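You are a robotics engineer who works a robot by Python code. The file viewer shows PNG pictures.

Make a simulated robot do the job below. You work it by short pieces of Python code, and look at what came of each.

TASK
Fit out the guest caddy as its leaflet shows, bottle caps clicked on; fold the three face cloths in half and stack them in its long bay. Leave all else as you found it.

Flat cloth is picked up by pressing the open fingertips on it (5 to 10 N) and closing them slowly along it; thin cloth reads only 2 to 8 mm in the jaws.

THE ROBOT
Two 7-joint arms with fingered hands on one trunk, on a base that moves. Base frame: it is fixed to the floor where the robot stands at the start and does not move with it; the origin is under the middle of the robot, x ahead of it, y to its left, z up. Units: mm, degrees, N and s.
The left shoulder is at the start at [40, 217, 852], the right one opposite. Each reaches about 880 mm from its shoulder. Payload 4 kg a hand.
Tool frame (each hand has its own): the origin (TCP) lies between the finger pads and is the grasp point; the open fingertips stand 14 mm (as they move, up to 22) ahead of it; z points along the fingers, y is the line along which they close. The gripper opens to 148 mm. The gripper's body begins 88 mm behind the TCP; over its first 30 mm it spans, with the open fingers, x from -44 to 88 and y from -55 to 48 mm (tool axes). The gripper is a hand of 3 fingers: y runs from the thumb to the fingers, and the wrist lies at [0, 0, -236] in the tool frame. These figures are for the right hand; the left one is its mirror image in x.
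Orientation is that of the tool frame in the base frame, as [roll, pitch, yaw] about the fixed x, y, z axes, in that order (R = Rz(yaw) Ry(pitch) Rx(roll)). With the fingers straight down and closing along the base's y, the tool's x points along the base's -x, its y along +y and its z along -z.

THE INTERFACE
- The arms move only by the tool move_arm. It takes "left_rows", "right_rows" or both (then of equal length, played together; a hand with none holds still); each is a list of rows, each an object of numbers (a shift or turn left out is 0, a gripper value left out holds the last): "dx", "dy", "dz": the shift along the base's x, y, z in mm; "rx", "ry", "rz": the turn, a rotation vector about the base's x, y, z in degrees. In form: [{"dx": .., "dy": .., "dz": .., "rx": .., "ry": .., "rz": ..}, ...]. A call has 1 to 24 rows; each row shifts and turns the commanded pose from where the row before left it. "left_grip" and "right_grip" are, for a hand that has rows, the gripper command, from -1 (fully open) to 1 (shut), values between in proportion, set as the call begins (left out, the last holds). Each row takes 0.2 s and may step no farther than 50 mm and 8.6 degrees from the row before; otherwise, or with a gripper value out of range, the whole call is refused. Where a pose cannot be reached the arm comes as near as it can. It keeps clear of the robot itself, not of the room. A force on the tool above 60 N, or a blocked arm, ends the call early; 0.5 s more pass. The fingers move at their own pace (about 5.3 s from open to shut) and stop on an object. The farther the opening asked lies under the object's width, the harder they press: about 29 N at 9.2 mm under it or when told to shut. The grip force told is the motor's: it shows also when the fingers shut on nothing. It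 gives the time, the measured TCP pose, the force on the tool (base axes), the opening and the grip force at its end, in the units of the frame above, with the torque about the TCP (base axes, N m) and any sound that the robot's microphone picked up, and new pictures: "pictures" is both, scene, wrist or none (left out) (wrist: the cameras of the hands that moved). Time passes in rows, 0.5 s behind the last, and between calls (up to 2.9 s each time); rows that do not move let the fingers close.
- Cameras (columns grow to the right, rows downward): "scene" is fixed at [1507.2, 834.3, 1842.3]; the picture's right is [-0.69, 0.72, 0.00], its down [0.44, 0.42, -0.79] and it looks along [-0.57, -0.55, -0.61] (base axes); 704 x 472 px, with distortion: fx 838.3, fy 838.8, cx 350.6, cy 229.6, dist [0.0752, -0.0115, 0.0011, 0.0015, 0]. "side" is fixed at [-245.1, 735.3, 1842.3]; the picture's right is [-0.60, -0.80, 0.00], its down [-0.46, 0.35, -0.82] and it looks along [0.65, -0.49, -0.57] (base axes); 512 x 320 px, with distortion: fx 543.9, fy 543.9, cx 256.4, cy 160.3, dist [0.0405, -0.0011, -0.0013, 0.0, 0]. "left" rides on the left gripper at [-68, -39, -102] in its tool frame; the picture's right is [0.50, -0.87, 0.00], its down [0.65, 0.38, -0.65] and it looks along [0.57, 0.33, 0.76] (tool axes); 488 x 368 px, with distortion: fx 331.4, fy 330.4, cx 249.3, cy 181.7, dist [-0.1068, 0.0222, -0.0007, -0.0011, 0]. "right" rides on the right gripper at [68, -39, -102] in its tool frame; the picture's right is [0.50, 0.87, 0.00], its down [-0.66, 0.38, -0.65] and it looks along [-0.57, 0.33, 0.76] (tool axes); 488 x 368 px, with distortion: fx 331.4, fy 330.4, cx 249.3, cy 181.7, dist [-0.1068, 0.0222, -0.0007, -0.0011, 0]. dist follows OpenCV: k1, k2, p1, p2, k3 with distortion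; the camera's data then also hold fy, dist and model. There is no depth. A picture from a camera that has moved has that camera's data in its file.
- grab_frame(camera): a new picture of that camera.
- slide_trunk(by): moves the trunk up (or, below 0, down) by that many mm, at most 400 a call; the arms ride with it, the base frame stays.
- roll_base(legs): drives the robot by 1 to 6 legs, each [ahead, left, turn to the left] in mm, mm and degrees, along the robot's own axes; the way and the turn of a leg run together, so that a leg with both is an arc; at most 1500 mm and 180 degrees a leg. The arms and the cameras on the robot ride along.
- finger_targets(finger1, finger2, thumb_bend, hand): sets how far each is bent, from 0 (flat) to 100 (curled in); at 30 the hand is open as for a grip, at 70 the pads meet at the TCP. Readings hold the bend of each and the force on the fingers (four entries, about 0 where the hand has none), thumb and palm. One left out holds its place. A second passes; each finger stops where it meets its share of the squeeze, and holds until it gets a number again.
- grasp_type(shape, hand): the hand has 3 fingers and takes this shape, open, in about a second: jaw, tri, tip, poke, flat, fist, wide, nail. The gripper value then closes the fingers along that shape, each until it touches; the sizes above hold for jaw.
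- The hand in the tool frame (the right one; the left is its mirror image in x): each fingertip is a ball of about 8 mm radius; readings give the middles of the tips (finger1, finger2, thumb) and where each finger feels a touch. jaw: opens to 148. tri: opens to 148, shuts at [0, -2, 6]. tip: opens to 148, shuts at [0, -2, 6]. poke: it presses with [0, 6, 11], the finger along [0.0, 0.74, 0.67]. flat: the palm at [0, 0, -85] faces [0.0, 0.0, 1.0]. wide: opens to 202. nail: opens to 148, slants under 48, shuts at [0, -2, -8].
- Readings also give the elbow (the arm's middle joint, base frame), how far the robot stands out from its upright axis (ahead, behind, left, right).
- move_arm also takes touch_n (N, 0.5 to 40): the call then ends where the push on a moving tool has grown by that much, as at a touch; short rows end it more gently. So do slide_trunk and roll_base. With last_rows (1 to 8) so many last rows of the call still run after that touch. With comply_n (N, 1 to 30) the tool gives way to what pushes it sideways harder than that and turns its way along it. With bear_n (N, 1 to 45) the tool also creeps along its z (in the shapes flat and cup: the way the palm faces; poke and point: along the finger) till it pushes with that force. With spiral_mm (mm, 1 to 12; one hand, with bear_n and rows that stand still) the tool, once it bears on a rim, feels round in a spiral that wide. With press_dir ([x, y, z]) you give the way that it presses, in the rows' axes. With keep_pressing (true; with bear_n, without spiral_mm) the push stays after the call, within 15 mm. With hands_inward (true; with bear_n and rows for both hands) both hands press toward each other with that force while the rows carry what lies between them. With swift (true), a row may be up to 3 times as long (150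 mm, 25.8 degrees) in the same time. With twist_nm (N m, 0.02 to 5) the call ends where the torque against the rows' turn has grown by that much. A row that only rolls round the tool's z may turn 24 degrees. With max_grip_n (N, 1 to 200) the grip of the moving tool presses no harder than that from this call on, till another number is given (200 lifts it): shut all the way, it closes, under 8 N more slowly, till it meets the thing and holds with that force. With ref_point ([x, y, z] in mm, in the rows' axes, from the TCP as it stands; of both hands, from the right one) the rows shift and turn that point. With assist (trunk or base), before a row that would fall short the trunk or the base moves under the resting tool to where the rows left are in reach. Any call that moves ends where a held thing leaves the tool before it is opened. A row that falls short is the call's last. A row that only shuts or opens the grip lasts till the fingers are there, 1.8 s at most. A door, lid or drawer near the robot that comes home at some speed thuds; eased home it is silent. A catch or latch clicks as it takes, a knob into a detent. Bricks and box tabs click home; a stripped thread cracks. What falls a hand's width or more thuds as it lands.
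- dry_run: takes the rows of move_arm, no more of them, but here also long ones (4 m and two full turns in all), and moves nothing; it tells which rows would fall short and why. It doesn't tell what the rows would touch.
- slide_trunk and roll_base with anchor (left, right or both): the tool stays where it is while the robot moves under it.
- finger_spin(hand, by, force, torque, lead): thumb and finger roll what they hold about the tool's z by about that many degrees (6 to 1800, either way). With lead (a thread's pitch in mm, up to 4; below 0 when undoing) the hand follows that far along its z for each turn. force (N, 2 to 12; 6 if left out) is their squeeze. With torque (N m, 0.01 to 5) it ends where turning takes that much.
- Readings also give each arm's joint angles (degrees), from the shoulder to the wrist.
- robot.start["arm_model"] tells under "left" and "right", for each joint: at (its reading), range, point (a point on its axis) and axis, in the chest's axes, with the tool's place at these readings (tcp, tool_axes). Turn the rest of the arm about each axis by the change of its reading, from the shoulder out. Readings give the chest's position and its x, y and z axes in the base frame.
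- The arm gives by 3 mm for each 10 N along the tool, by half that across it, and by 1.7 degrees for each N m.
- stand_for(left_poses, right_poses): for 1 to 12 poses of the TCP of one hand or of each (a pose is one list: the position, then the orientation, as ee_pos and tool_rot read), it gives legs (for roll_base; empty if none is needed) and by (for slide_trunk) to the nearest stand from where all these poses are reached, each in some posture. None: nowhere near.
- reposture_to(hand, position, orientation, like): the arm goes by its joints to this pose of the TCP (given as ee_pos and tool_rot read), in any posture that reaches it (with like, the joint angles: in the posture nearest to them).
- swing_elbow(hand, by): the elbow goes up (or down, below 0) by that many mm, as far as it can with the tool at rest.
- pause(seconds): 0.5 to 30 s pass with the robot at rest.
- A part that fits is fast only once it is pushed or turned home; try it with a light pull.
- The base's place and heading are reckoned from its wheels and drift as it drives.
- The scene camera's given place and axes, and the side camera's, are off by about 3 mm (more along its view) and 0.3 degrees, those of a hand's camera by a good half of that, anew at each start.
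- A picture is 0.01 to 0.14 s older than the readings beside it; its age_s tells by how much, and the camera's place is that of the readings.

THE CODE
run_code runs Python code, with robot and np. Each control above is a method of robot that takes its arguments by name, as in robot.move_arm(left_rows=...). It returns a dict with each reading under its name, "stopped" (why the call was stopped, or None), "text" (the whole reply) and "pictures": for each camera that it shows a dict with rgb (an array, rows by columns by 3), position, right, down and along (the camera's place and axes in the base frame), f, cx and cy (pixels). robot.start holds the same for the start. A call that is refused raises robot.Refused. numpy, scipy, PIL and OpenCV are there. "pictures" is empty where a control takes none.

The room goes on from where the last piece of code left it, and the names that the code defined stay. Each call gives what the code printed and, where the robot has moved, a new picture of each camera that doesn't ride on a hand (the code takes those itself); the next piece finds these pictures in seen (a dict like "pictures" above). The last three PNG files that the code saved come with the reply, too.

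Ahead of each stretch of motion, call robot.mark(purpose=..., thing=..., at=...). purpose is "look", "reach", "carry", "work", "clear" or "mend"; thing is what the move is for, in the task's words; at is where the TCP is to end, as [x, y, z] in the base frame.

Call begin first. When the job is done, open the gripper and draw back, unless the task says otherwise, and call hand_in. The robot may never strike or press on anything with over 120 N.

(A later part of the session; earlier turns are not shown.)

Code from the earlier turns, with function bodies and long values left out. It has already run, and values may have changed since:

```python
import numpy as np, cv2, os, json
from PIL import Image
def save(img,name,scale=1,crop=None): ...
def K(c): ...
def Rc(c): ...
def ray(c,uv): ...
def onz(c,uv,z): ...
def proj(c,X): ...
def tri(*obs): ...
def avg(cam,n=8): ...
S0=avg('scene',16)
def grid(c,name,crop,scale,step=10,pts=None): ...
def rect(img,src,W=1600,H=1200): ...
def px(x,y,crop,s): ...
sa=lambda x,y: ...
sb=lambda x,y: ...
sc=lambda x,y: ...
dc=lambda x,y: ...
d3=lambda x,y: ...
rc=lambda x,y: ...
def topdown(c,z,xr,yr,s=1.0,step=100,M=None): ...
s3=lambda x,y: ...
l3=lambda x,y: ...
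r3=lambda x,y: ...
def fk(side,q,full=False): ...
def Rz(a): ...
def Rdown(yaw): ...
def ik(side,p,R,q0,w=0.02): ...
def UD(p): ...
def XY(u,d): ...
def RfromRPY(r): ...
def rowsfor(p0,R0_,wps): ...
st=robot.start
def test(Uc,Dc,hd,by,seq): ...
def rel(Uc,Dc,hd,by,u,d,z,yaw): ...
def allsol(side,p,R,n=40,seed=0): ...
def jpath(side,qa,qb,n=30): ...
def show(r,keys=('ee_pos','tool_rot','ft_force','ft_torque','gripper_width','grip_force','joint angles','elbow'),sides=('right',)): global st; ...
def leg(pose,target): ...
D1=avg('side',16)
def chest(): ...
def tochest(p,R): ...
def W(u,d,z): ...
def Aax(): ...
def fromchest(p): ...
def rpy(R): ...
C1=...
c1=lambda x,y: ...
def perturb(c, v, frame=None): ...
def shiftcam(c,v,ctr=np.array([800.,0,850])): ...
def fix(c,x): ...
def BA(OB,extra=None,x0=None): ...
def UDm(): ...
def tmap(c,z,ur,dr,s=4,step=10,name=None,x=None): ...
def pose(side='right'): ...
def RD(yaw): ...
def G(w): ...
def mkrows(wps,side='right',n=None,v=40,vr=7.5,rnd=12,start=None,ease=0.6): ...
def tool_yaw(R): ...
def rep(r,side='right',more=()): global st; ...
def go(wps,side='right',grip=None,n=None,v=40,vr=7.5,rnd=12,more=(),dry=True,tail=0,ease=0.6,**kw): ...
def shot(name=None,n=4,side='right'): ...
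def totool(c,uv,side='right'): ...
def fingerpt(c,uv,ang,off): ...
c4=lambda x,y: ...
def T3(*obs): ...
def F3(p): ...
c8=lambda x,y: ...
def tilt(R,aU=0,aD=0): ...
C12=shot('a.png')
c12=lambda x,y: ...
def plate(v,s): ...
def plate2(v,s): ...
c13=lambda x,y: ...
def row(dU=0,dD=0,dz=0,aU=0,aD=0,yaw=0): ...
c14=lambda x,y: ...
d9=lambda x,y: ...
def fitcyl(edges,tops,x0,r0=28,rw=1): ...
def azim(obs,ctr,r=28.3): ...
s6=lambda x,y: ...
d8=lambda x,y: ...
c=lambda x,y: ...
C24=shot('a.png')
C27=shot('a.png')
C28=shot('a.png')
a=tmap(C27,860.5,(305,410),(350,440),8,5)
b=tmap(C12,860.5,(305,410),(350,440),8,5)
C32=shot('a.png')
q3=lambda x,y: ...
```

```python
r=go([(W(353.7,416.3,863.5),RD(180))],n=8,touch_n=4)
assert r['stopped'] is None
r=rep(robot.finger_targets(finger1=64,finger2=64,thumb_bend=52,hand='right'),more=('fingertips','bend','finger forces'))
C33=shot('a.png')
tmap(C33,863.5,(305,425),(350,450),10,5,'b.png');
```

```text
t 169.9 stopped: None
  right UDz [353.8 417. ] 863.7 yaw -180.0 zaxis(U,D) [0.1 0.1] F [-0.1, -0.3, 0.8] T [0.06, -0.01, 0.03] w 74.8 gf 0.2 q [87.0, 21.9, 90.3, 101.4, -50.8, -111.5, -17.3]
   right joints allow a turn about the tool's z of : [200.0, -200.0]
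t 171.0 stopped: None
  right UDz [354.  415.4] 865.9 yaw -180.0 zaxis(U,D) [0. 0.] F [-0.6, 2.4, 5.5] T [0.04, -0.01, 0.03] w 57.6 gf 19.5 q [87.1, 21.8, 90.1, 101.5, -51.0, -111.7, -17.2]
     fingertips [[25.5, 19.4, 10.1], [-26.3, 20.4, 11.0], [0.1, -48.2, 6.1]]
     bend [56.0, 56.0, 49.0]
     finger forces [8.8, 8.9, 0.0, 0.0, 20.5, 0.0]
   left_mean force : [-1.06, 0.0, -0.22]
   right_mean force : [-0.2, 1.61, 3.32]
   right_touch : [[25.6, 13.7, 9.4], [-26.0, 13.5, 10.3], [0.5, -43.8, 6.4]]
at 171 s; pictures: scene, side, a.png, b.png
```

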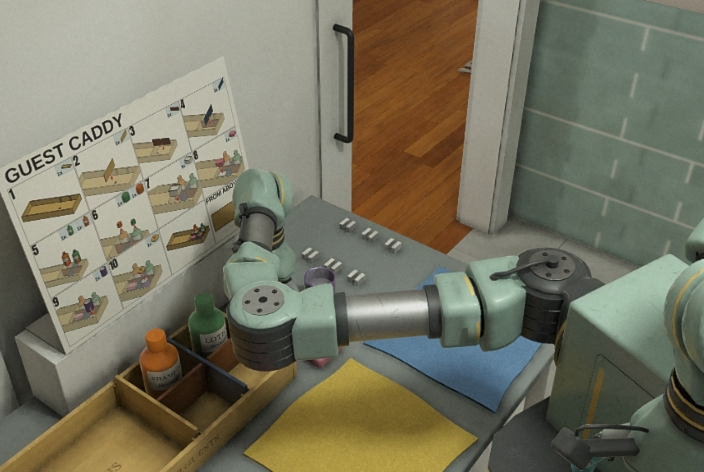

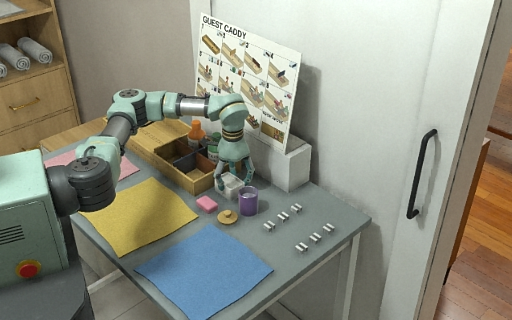

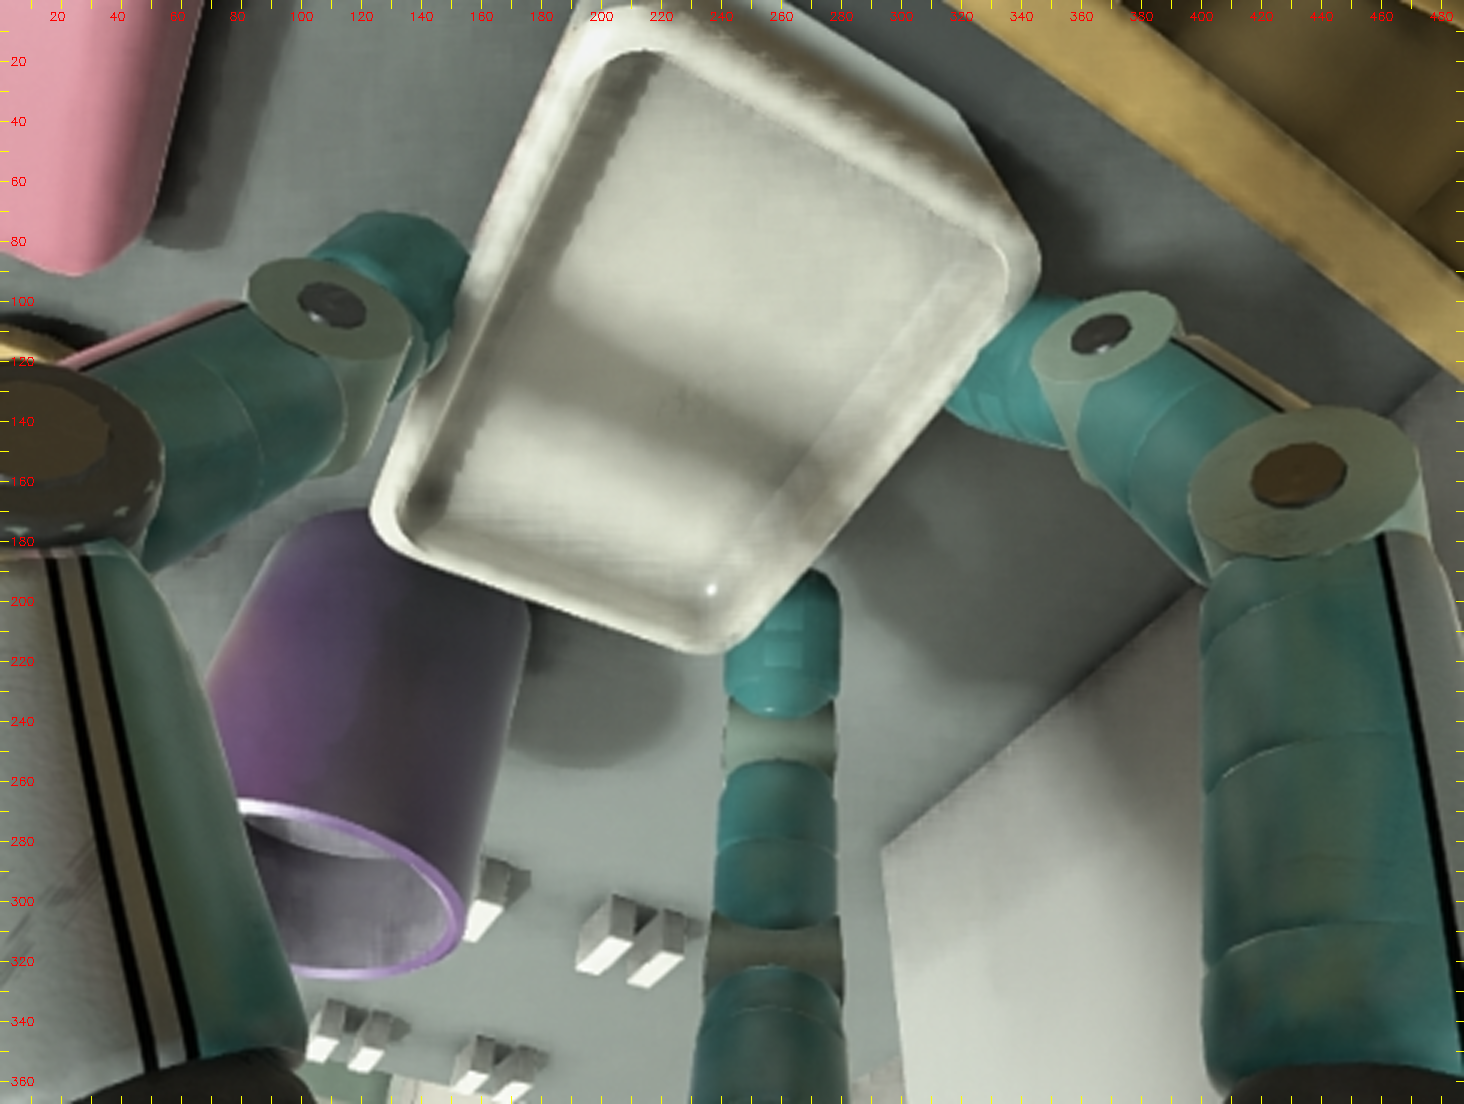

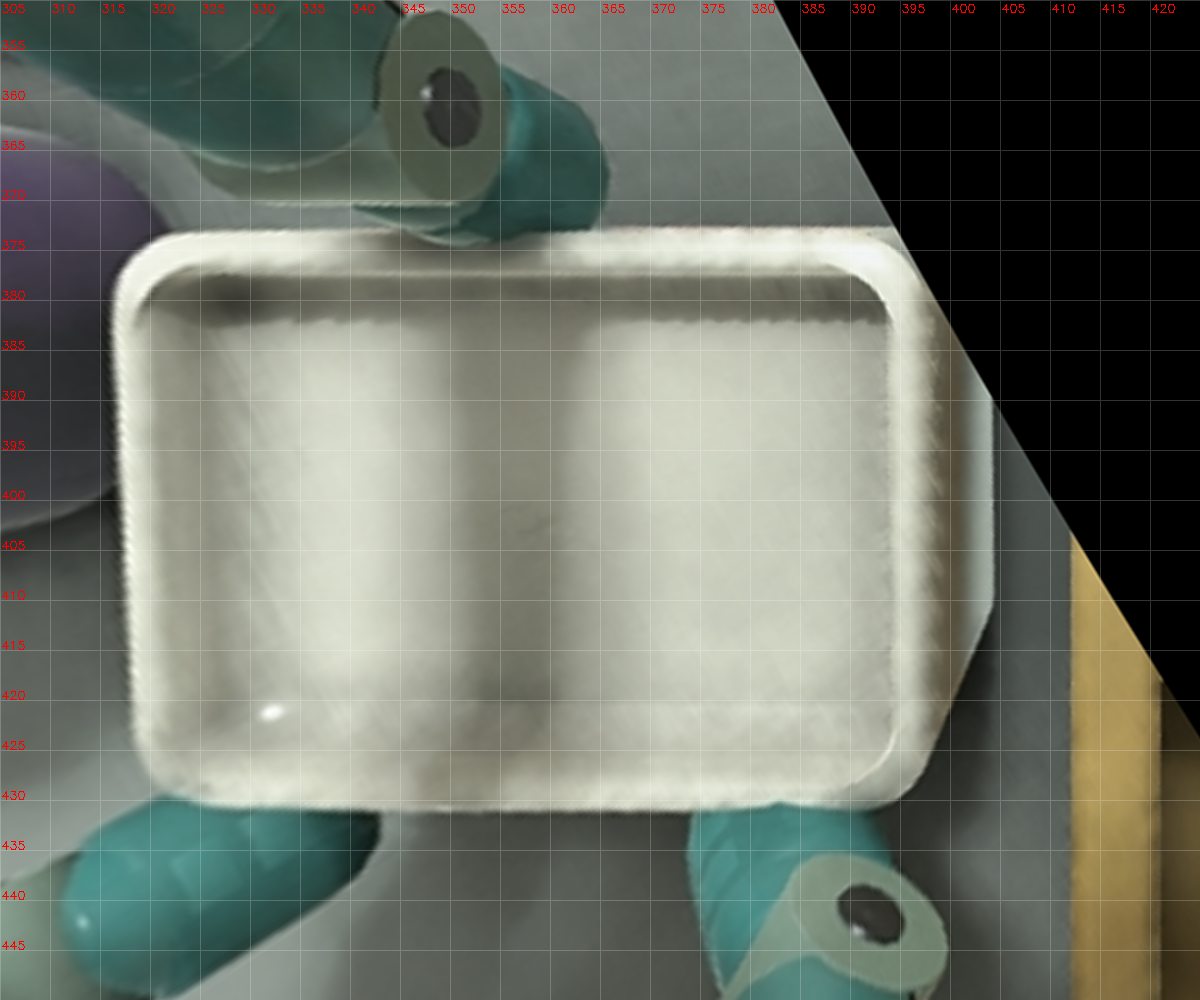

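```python
import inspect
C34=shot('c34.png')
S5=avg('scene',6); S5['id']='S'; D5=avg('side',6); D5['id']='D'
Image.fromarray(cv2.resize(S5['rgb'],None,fx=2,fy=2,interpolation=cv2.INTER_CUBIC)).save('s5.png')
Image.fromarray(cv2.resize(D5['rgb'],None,fx=3,fy=3,interpolation=cv2.INTER_CUBIC)).save('d5.png')
print({k:v for k,v in st.items() if k.startswith('right') or k.startswith('base') or k.startswith('trunk') or k.startswith('chest')})
```

```text
{'right_ee_pos': [840.6, 18.9, 865.9], 'right_tool_rot': [180.0, 0.0, 7.6], 'right_ft_force': [-0.6, 2.4, 5.5], 'right_ft_torque': [0.04, -0.01, 0.03], 'right_gripper_width': 57.6, 'right_grip_force': 19.5, 'right_shape': 'fingers', 'right_bend': [56.0, 56.0, 49.0], 'right_finger forces': [8.8, 8.9, 0.0, 0.0, 20.5, 0.0], 'right_fingertips': [[25.5, 19.4, 10.1], [-26.3, 20.4, 11.0], [0.1, -48.2, 6.1]], 'right_joint angles': [87.1, 21.8, 90.1, 101.5, -51.0, -111.7, -17.2], 'right_elbow': [1016.0, 234.0, 1097.0], 'trunk travel left (down, up)': [-284.0, 222.0], 'chest position': [745.1, 685.3, 1113.2], 'chest axes': [[0.9753, -0.2207, -0.0033], [0.2207, 0.9753, 0.0001], [0.0032, -0.0009, 1.0]], "right joints allow a turn about the tool's z of": [200.0, -200.0], 'right_mean force': [-0.2, 1.61, 3.32], 'right_touch': [[25.6, 13.7, 9.4], [-26.0, 13.5, 10.3], [0.5, -43.8, 6.4]]}
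at 171 s; pictures: c34.png, s5.png, d5.png
```

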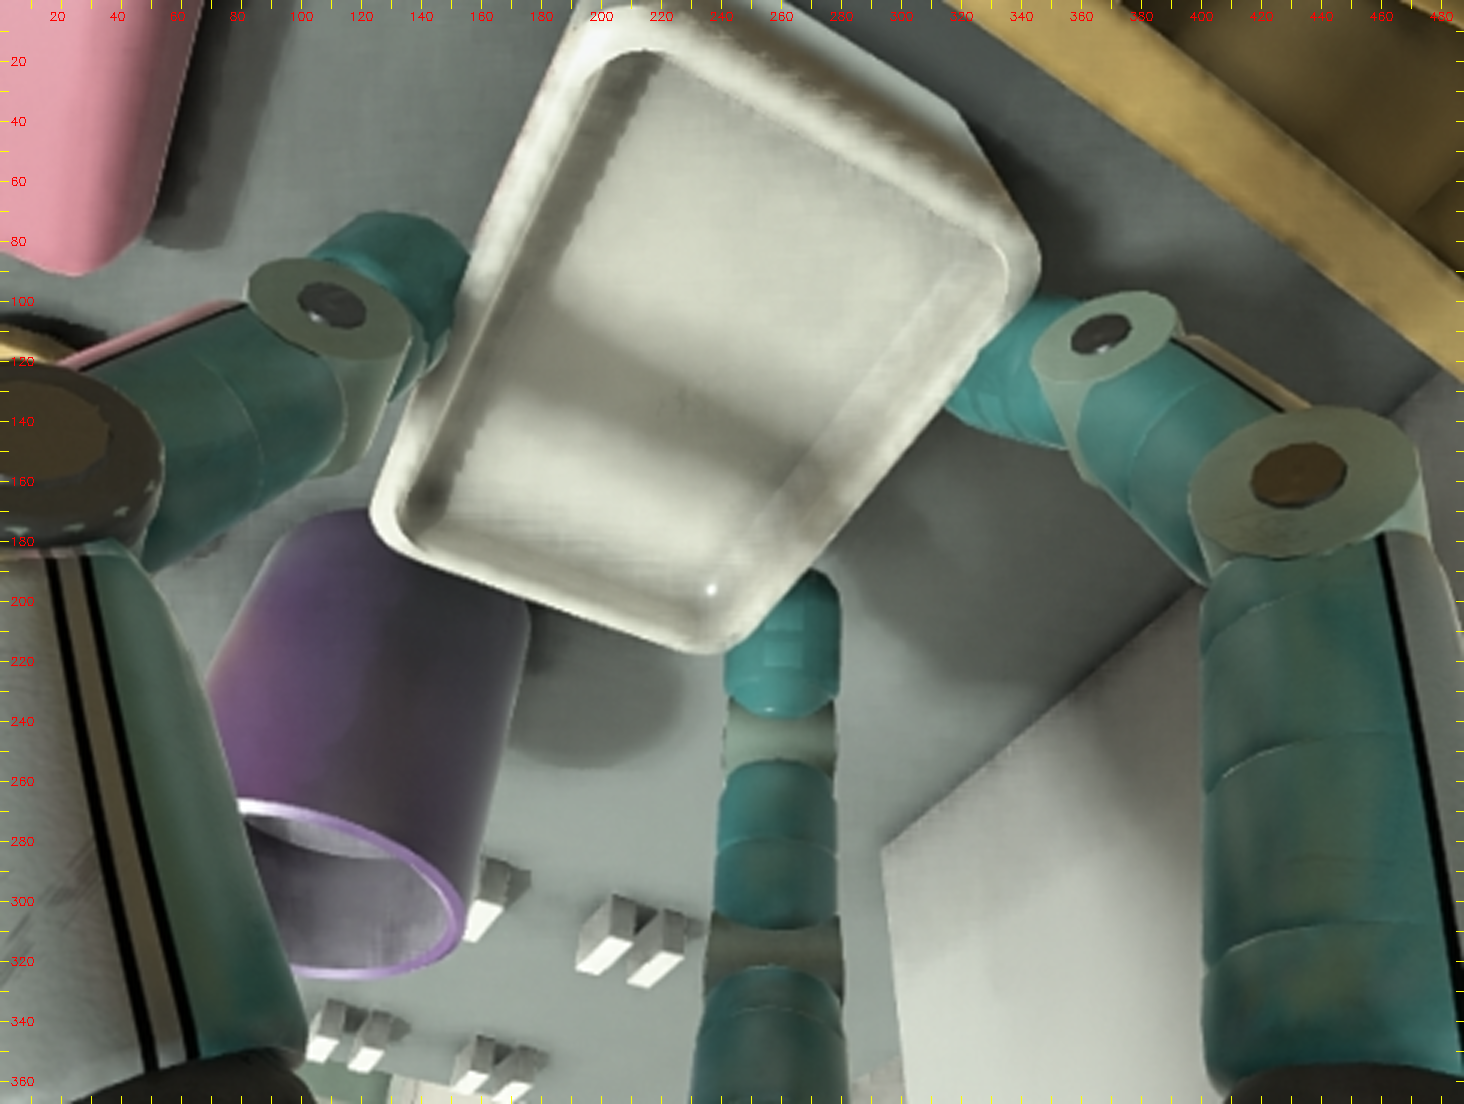

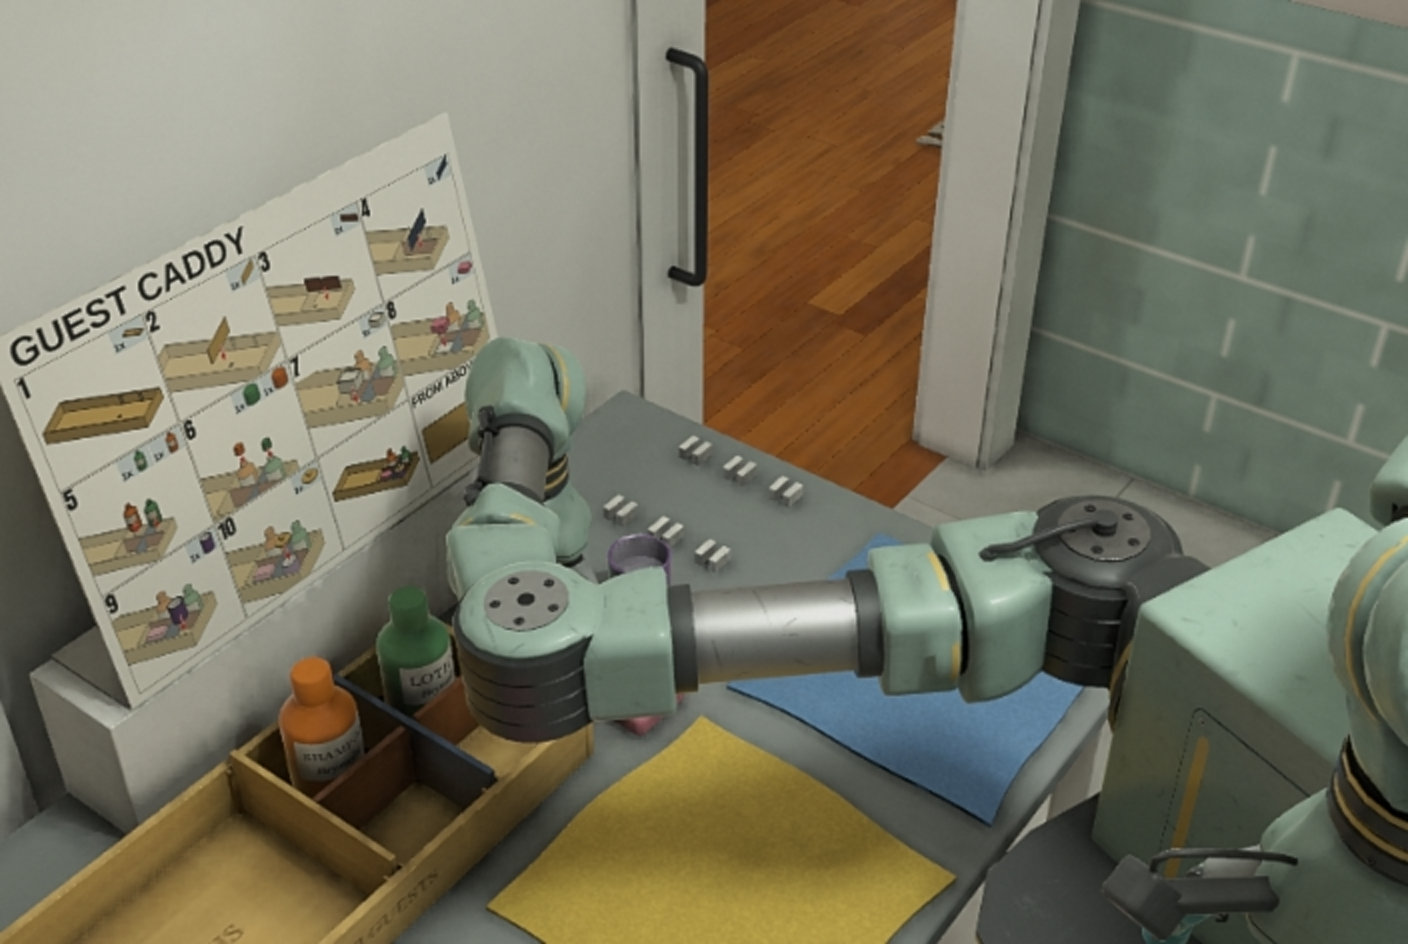

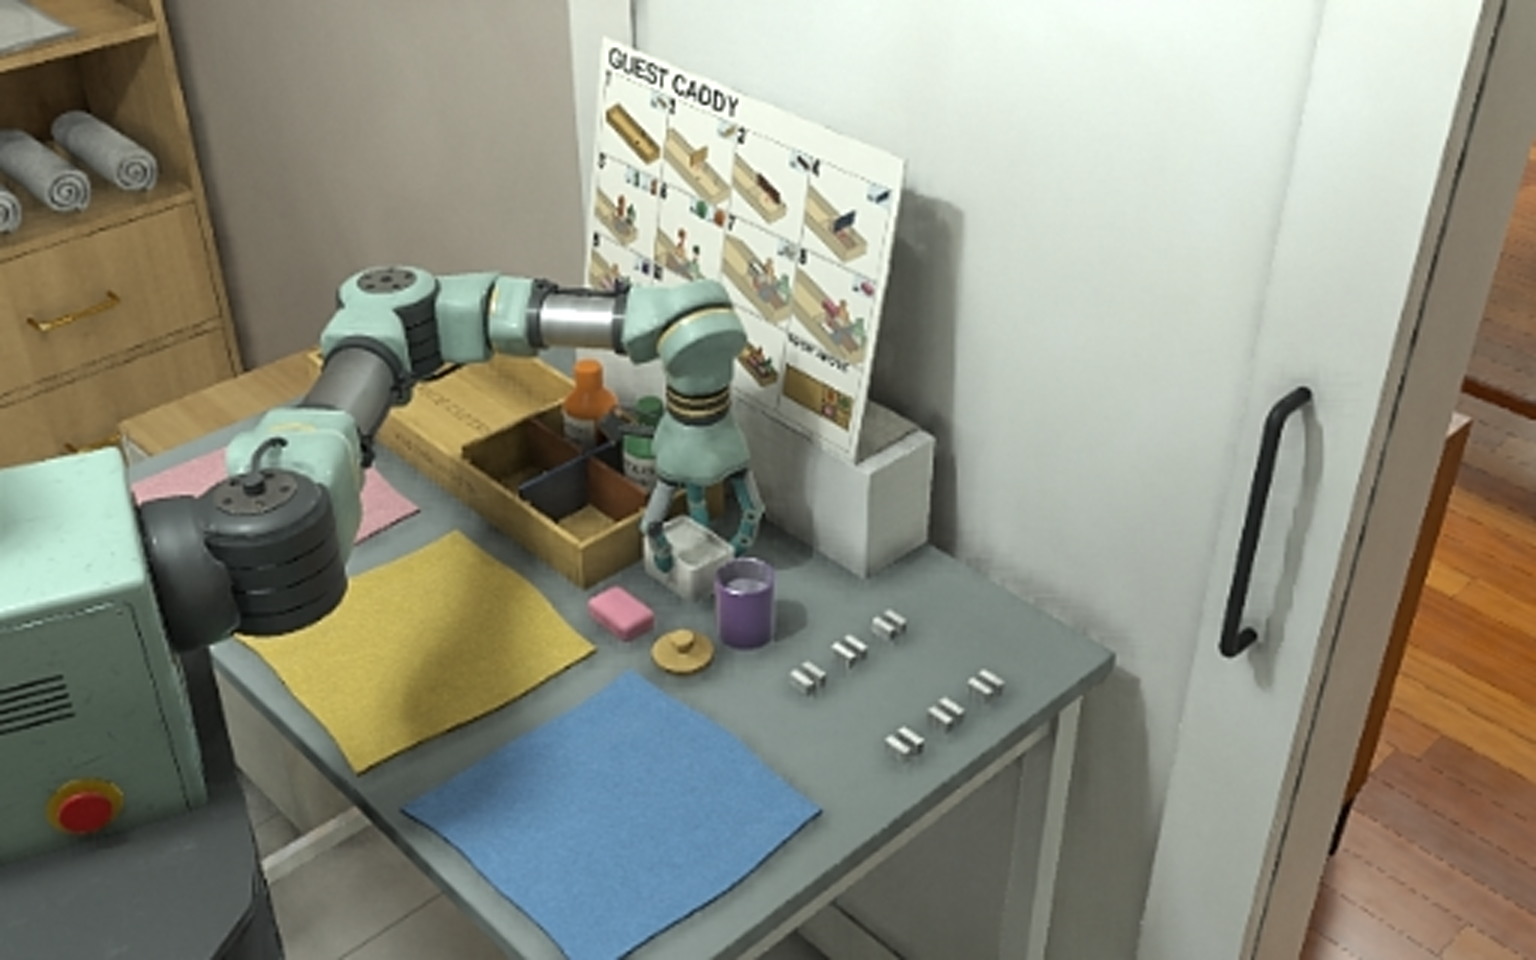

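```python
R=RD(180)
robot.mark(purpose='carry',thing='soap dish',at=F3(W(567,368,890)))
r=go([(W(354,412,905),R),(W(358,372,956),R),(W(560,366,956),R),(W(567,366,942),R)],n=13,rnd=10,more=('fingertips','finger forces','bend'))
C35=shot('c35.png')
tmap(C35,886,(480,660),(290,430),6,10,'m1.png');
```

```text
t 174.8 stopped: None
  right UDz [567.4 368. ] 939.3 yaw -180.0 zaxis(U,D) [-0.3 -0.1] F [-0.2, -0.3, -1.1] T [0.03, -0.02, 0.02] w 57.6 gf 19.3 q [97.1, -2.4, 88.5, 94.1, -61.0, -111.3, 13.9]
     fingertips [[25.5, 19.4, 10.1], [-26.3, 20.4, 11.0], [-0.5, -48.0, 6.7]]
     finger forces [9.6, 9.5, 0.0, 0.0, 19.0, 0.0]
     bend [56.0, 56.0, 49.0]
   right_touch : [[25.2, 15.1, 10.0], [-26.3, 15.0, 10.4], [0.1, -43.1, 6.7]]
   right joints allow a turn about the tool's z of : [160.0, -220.0]
at 175 s; pictures: scene, side, c35.png, m1.png
```

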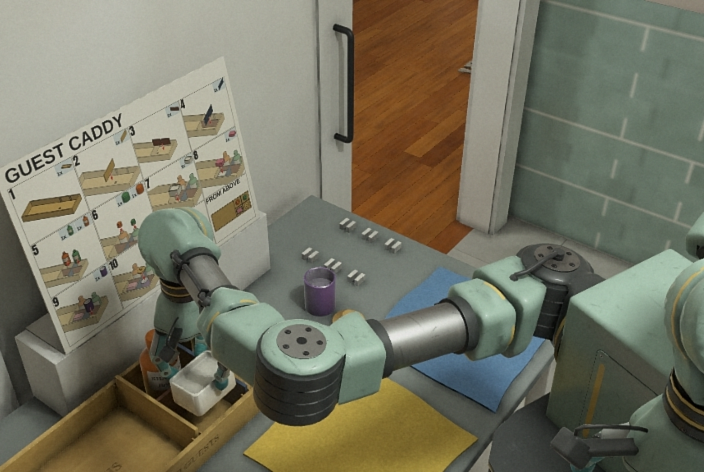

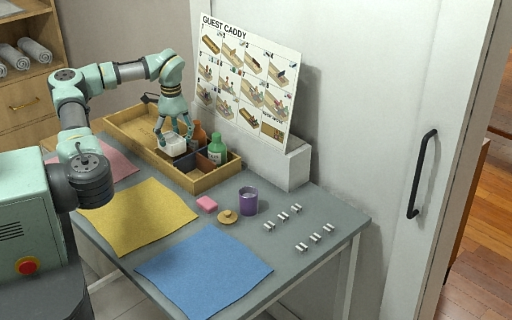

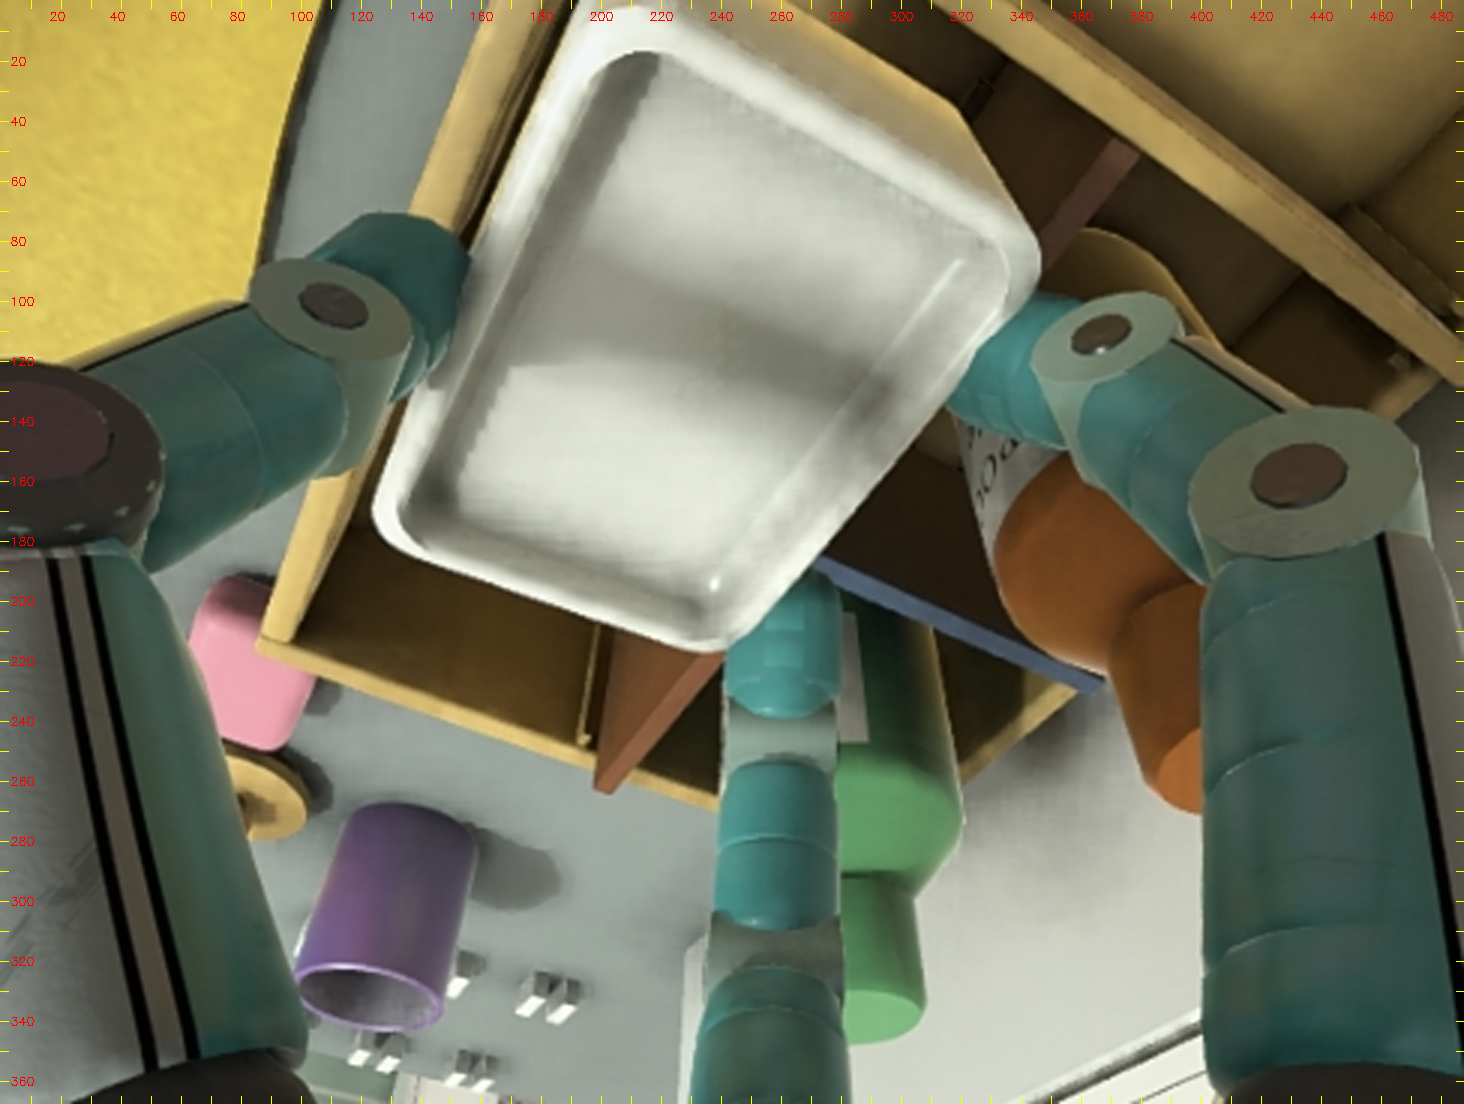

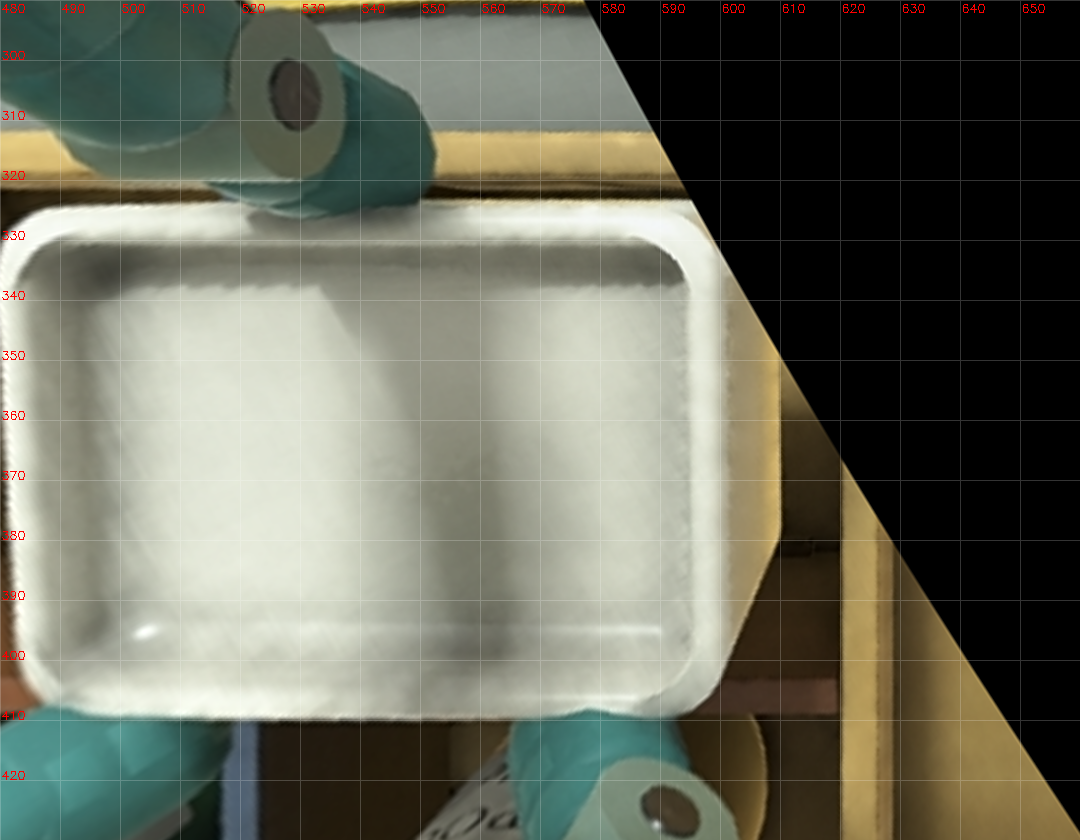

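```python
tmap(C35,937.5,(510,630),(310,400),8,10,'m1.png');
tmap(C35,893.5,(560,640),(310,400),8,10,'m2.png');
```

```text
at 175 s; pictures: m1.png, m2.png
```

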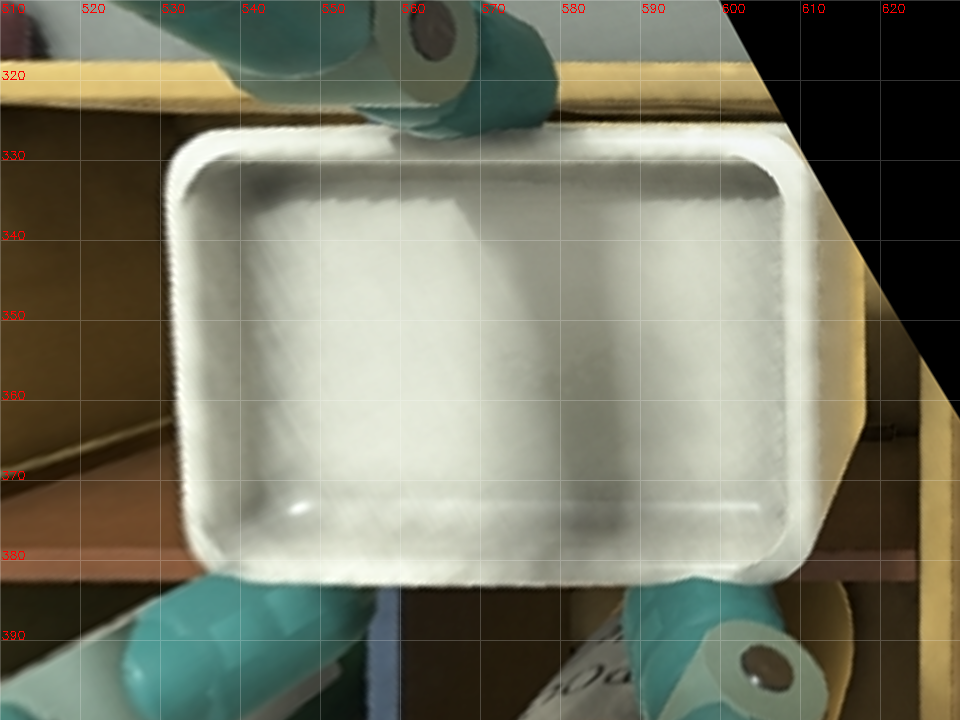

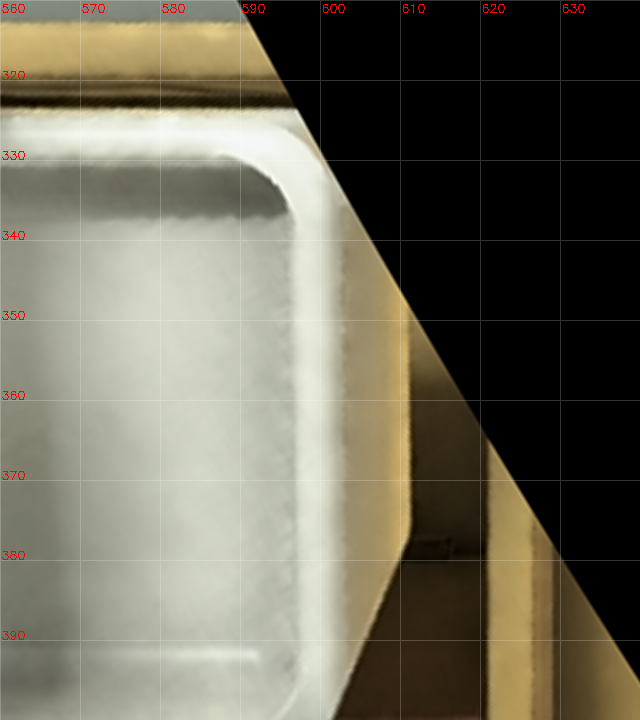

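```python
robot.mark(purpose='carry',thing='soap dish',at=F3(W(567,369,888)))
r=go([(W(567,368.6,885),R)],n=10,touch_n=4,more=('fingertips','finger forces','bend'))
C36=shot('c36.png')
```

```text
t 177.9 stopped: stopped in row 10 (right hand): the force on the tool changed by as much as was asked; the commanded pose now lies on the row's line, as far along as the tool got
  right UDz [567.2 367.8] 889.9 yaw -179.8 zaxis(U,D) [-0.1  0.1] F [-0.4, 0.1, -0.6] T [-0.04, -0.01, 0.03] w 57.6 gf 19.9 q [91.3, -2.5, 90.3, 95.3, -56.2, -108.8, 11.8]
     fingertips [[25.5, 19.4, 10.1], [-26.3, 20.4, 11.0], [0.5, -47.9, 5.8]]
     finger forces [9.9, 9.8, 0.0, 0.0, 20.0, 0.1]
     bend [56.0, 56.0, 49.0]
   right_touch : [[25.5, 15.1, 9.8], [-25.9, 14.6, 9.9], [0.0, -43.0, 6.7]]
   right joints allow a turn about the tool's z of : [160.0, -230.0]
   stopped in row 10 (right hand) : the force on the tool changed by as much as was asked; the commanded pose now lies on the row's line, as far along as the tool got
at 178 s; pictures: scene, side, c36.png
```

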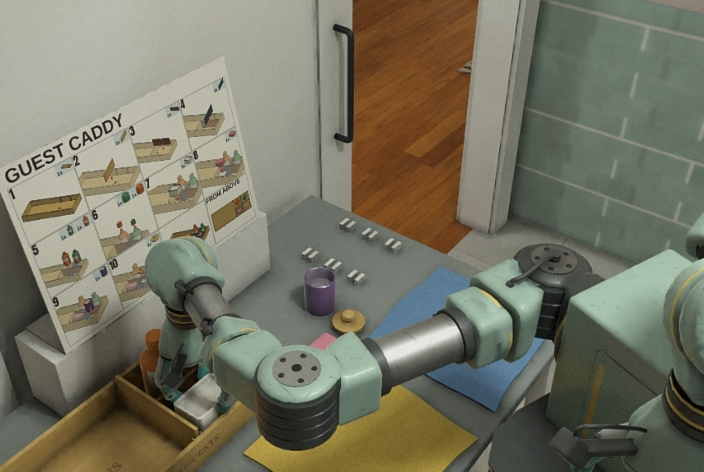

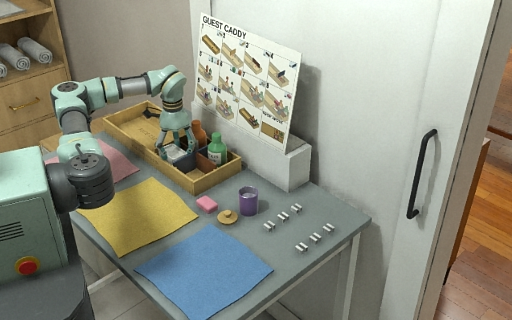

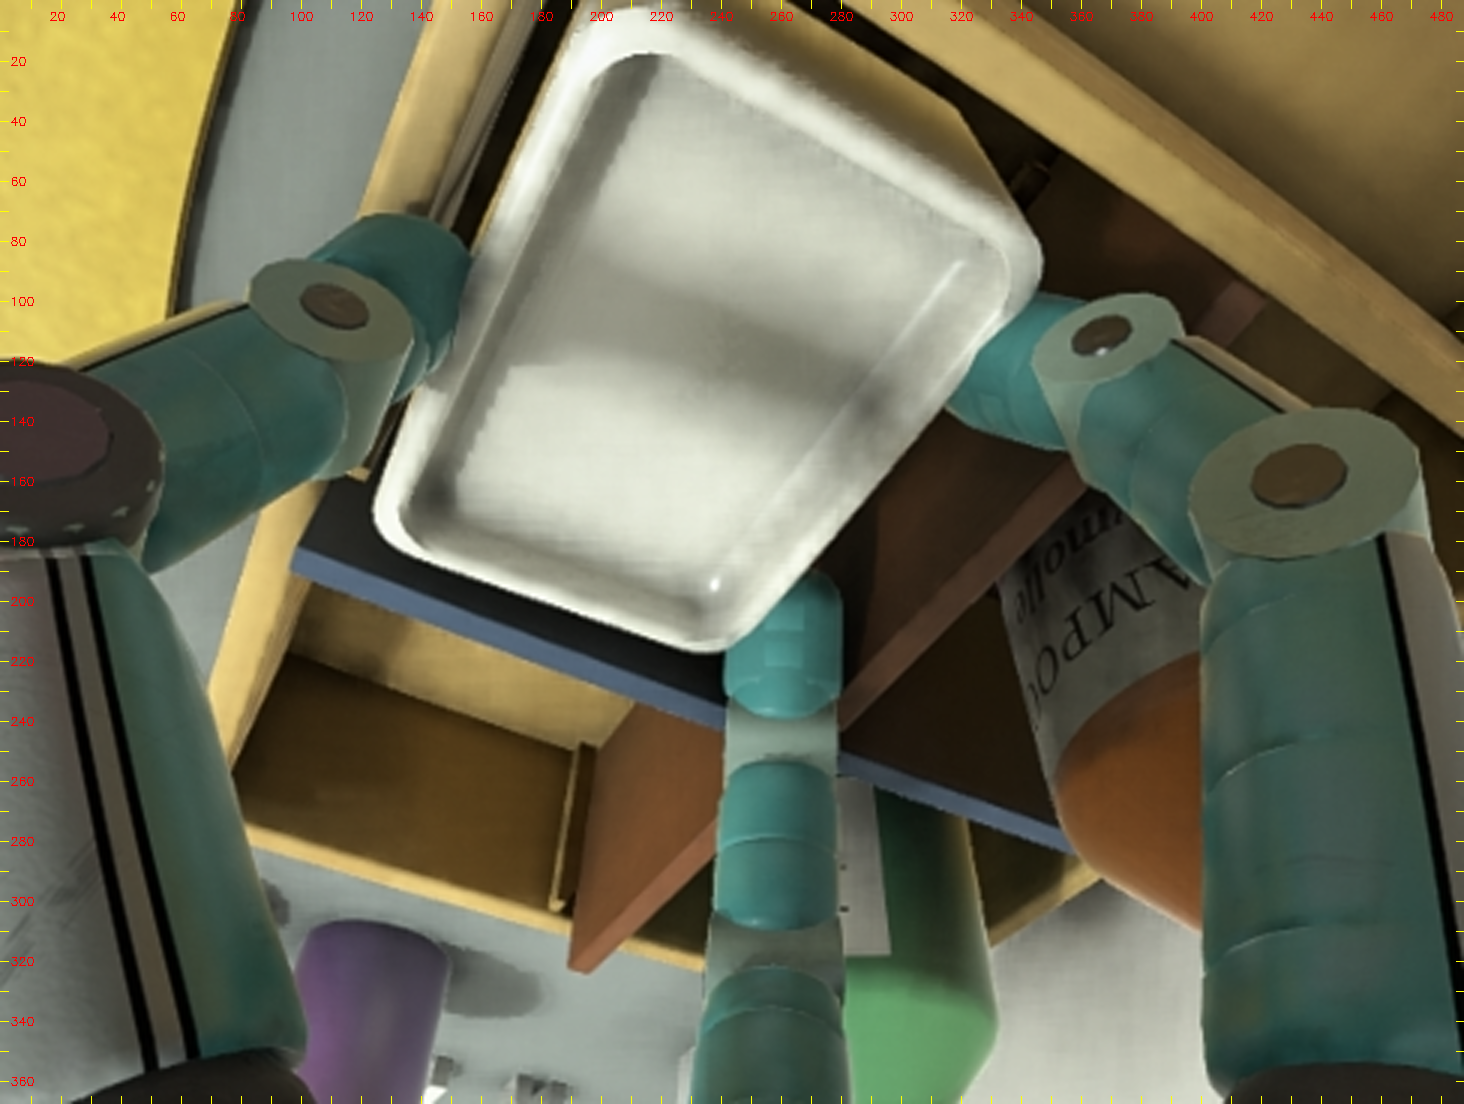

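```python
robot.mark(purpose='clear',thing='soap dish',at=F3(W(567,368,890)))
r=rep(robot.finger_targets(finger1=55,finger2=55,thumb_bend=45,hand='right'),more=('fingertips','finger forces','bend'))
C37=shot('c37.png')
tmap(C37,868.5,(510,630),(300,410),8,10,'m1.png');
```

```text
t 179.0 stopped: None
  right UDz [567.2 368.2] 889.8 yaw -179.9 zaxis(U,D) [-0.1  0.2] F [0.2, -0.1, 0.9] T [0.0, 0.01, 0.03] w 64.0 gf 0.2 q [91.2, -2.5, 90.3, 95.3, -56.1, -108.6, 11.7]
     fingertips [[31.3, 17.5, 6.2], [-30.5, 17.9, 6.7], [1.1, -54.4, 6.1]]
     finger forces [0.0, 0.1, 0.0, 0.0, 0.0, 0.0]
     bend [55.0, 55.0, 45.0]
   left_mean force : [-0.69, 0.15, -0.37]
   right_mean force : [0.03, -0.01, 0.18]
at 179 s; pictures: scene, side, c37.png, m1.png
```

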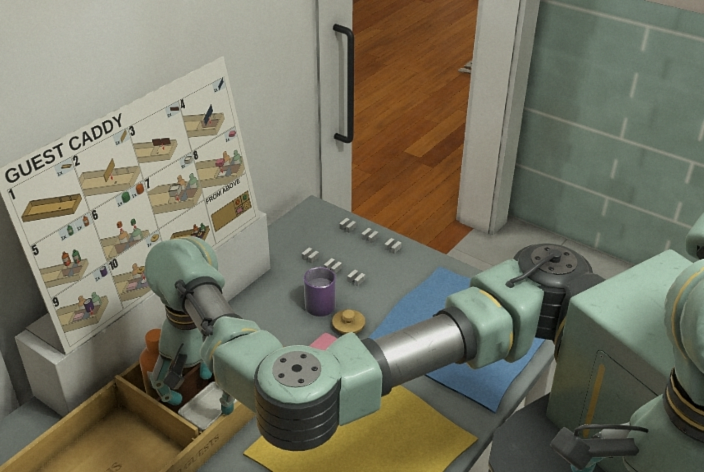

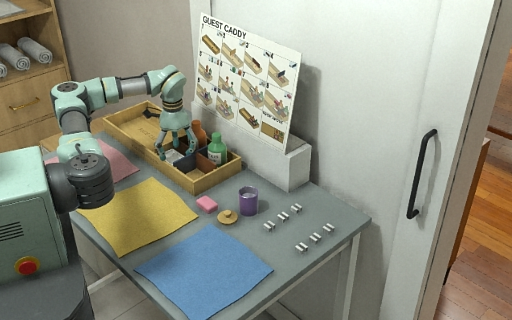

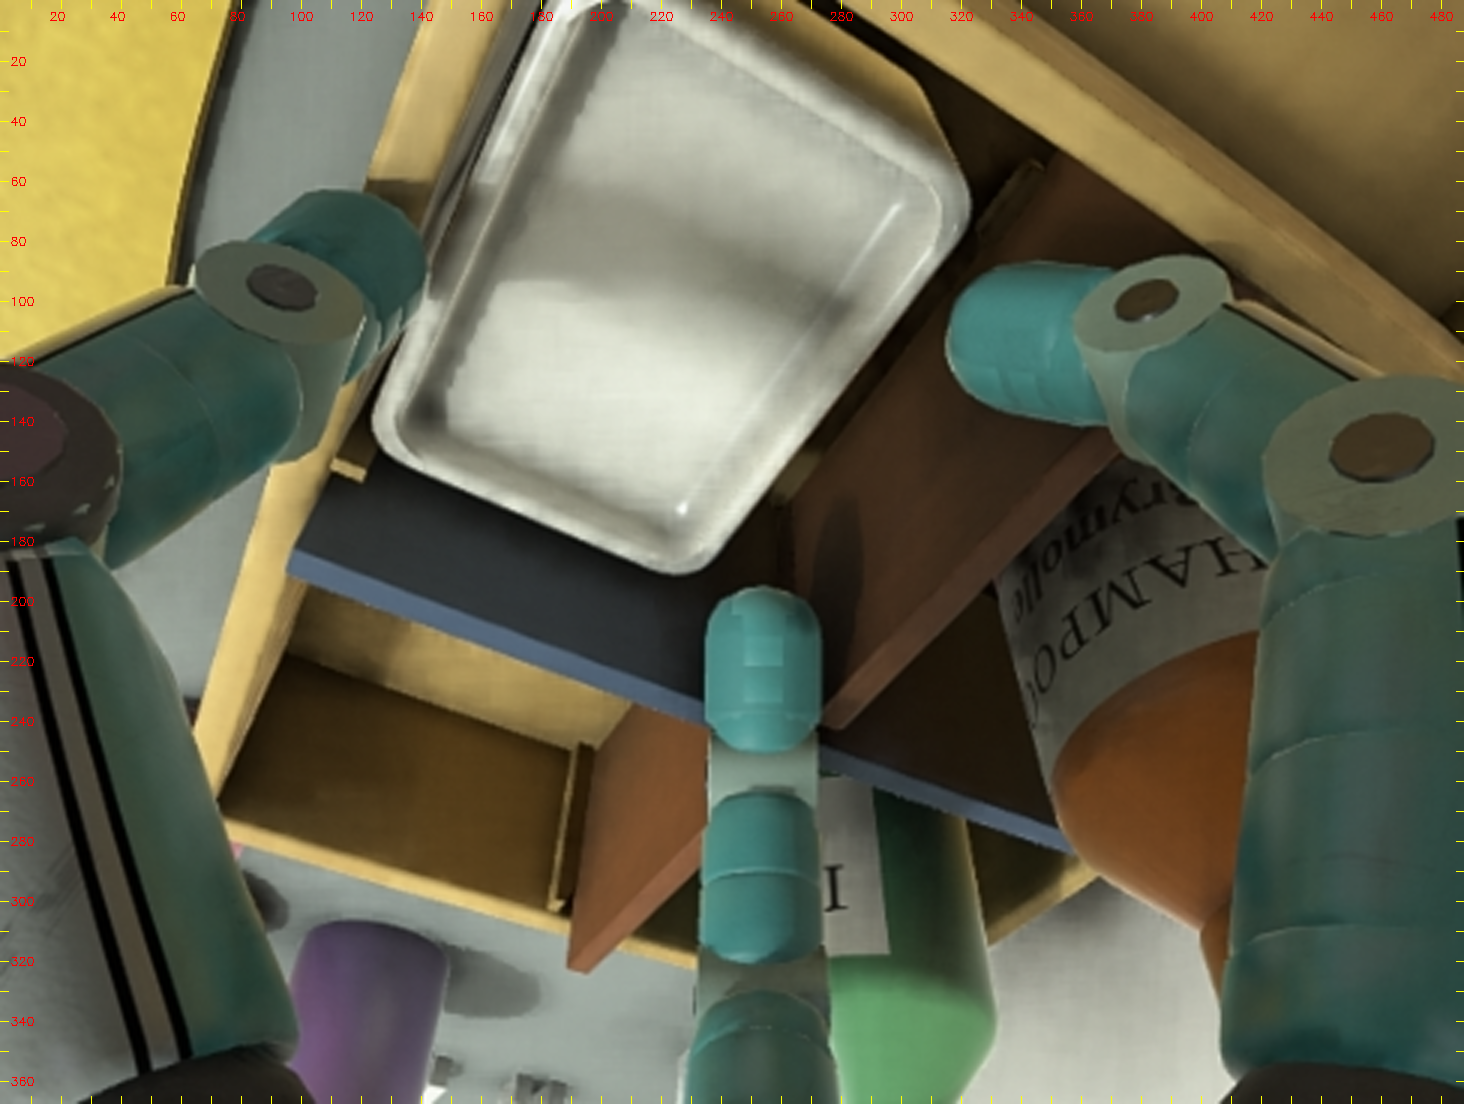

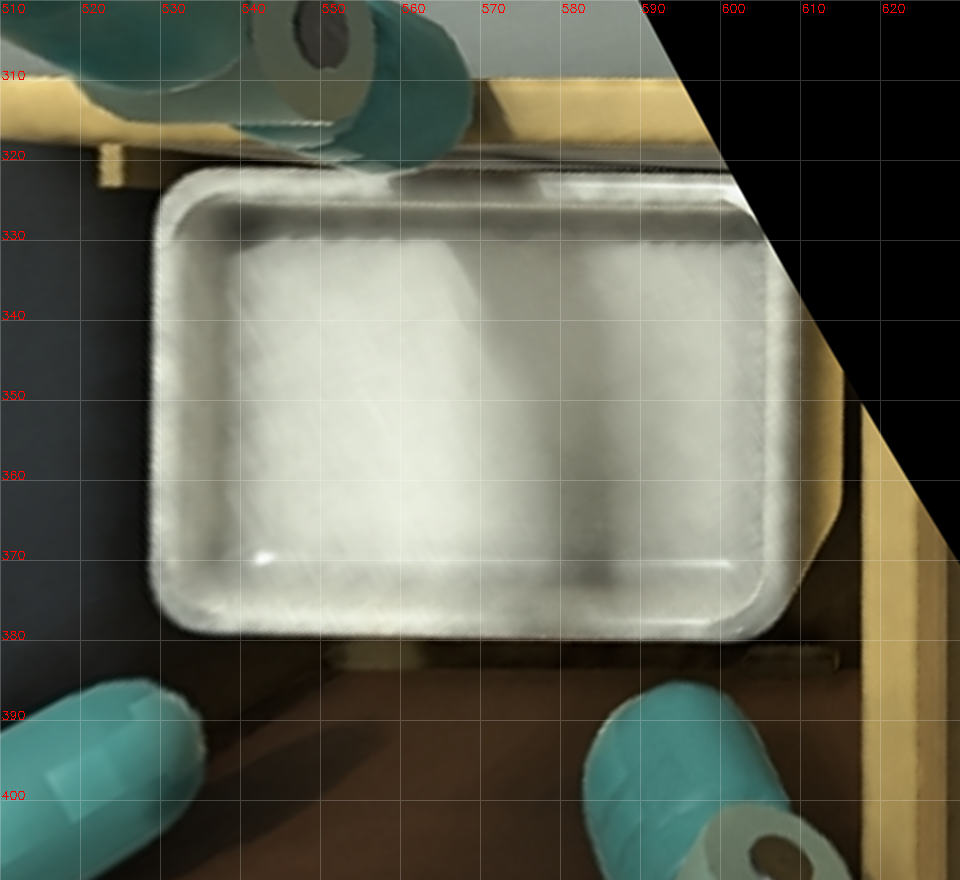

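```python
S6=avg('scene',6); S6['id']='S'; D6=avg('side',6); D6['id']='D'
a=tmap(D6,838.5,(200,440),(250,430),4,10); b=tmap(C35,838.5,(200,440),(250,430),4,10)
Image.fromarray(np.vstack([a,b])).save('m1.png')
tmap(C34,838.5,(300,420),(270,350),8,10,'m2.png');
```

```text
at 179 s; pictures: m1.png, m2.png
```

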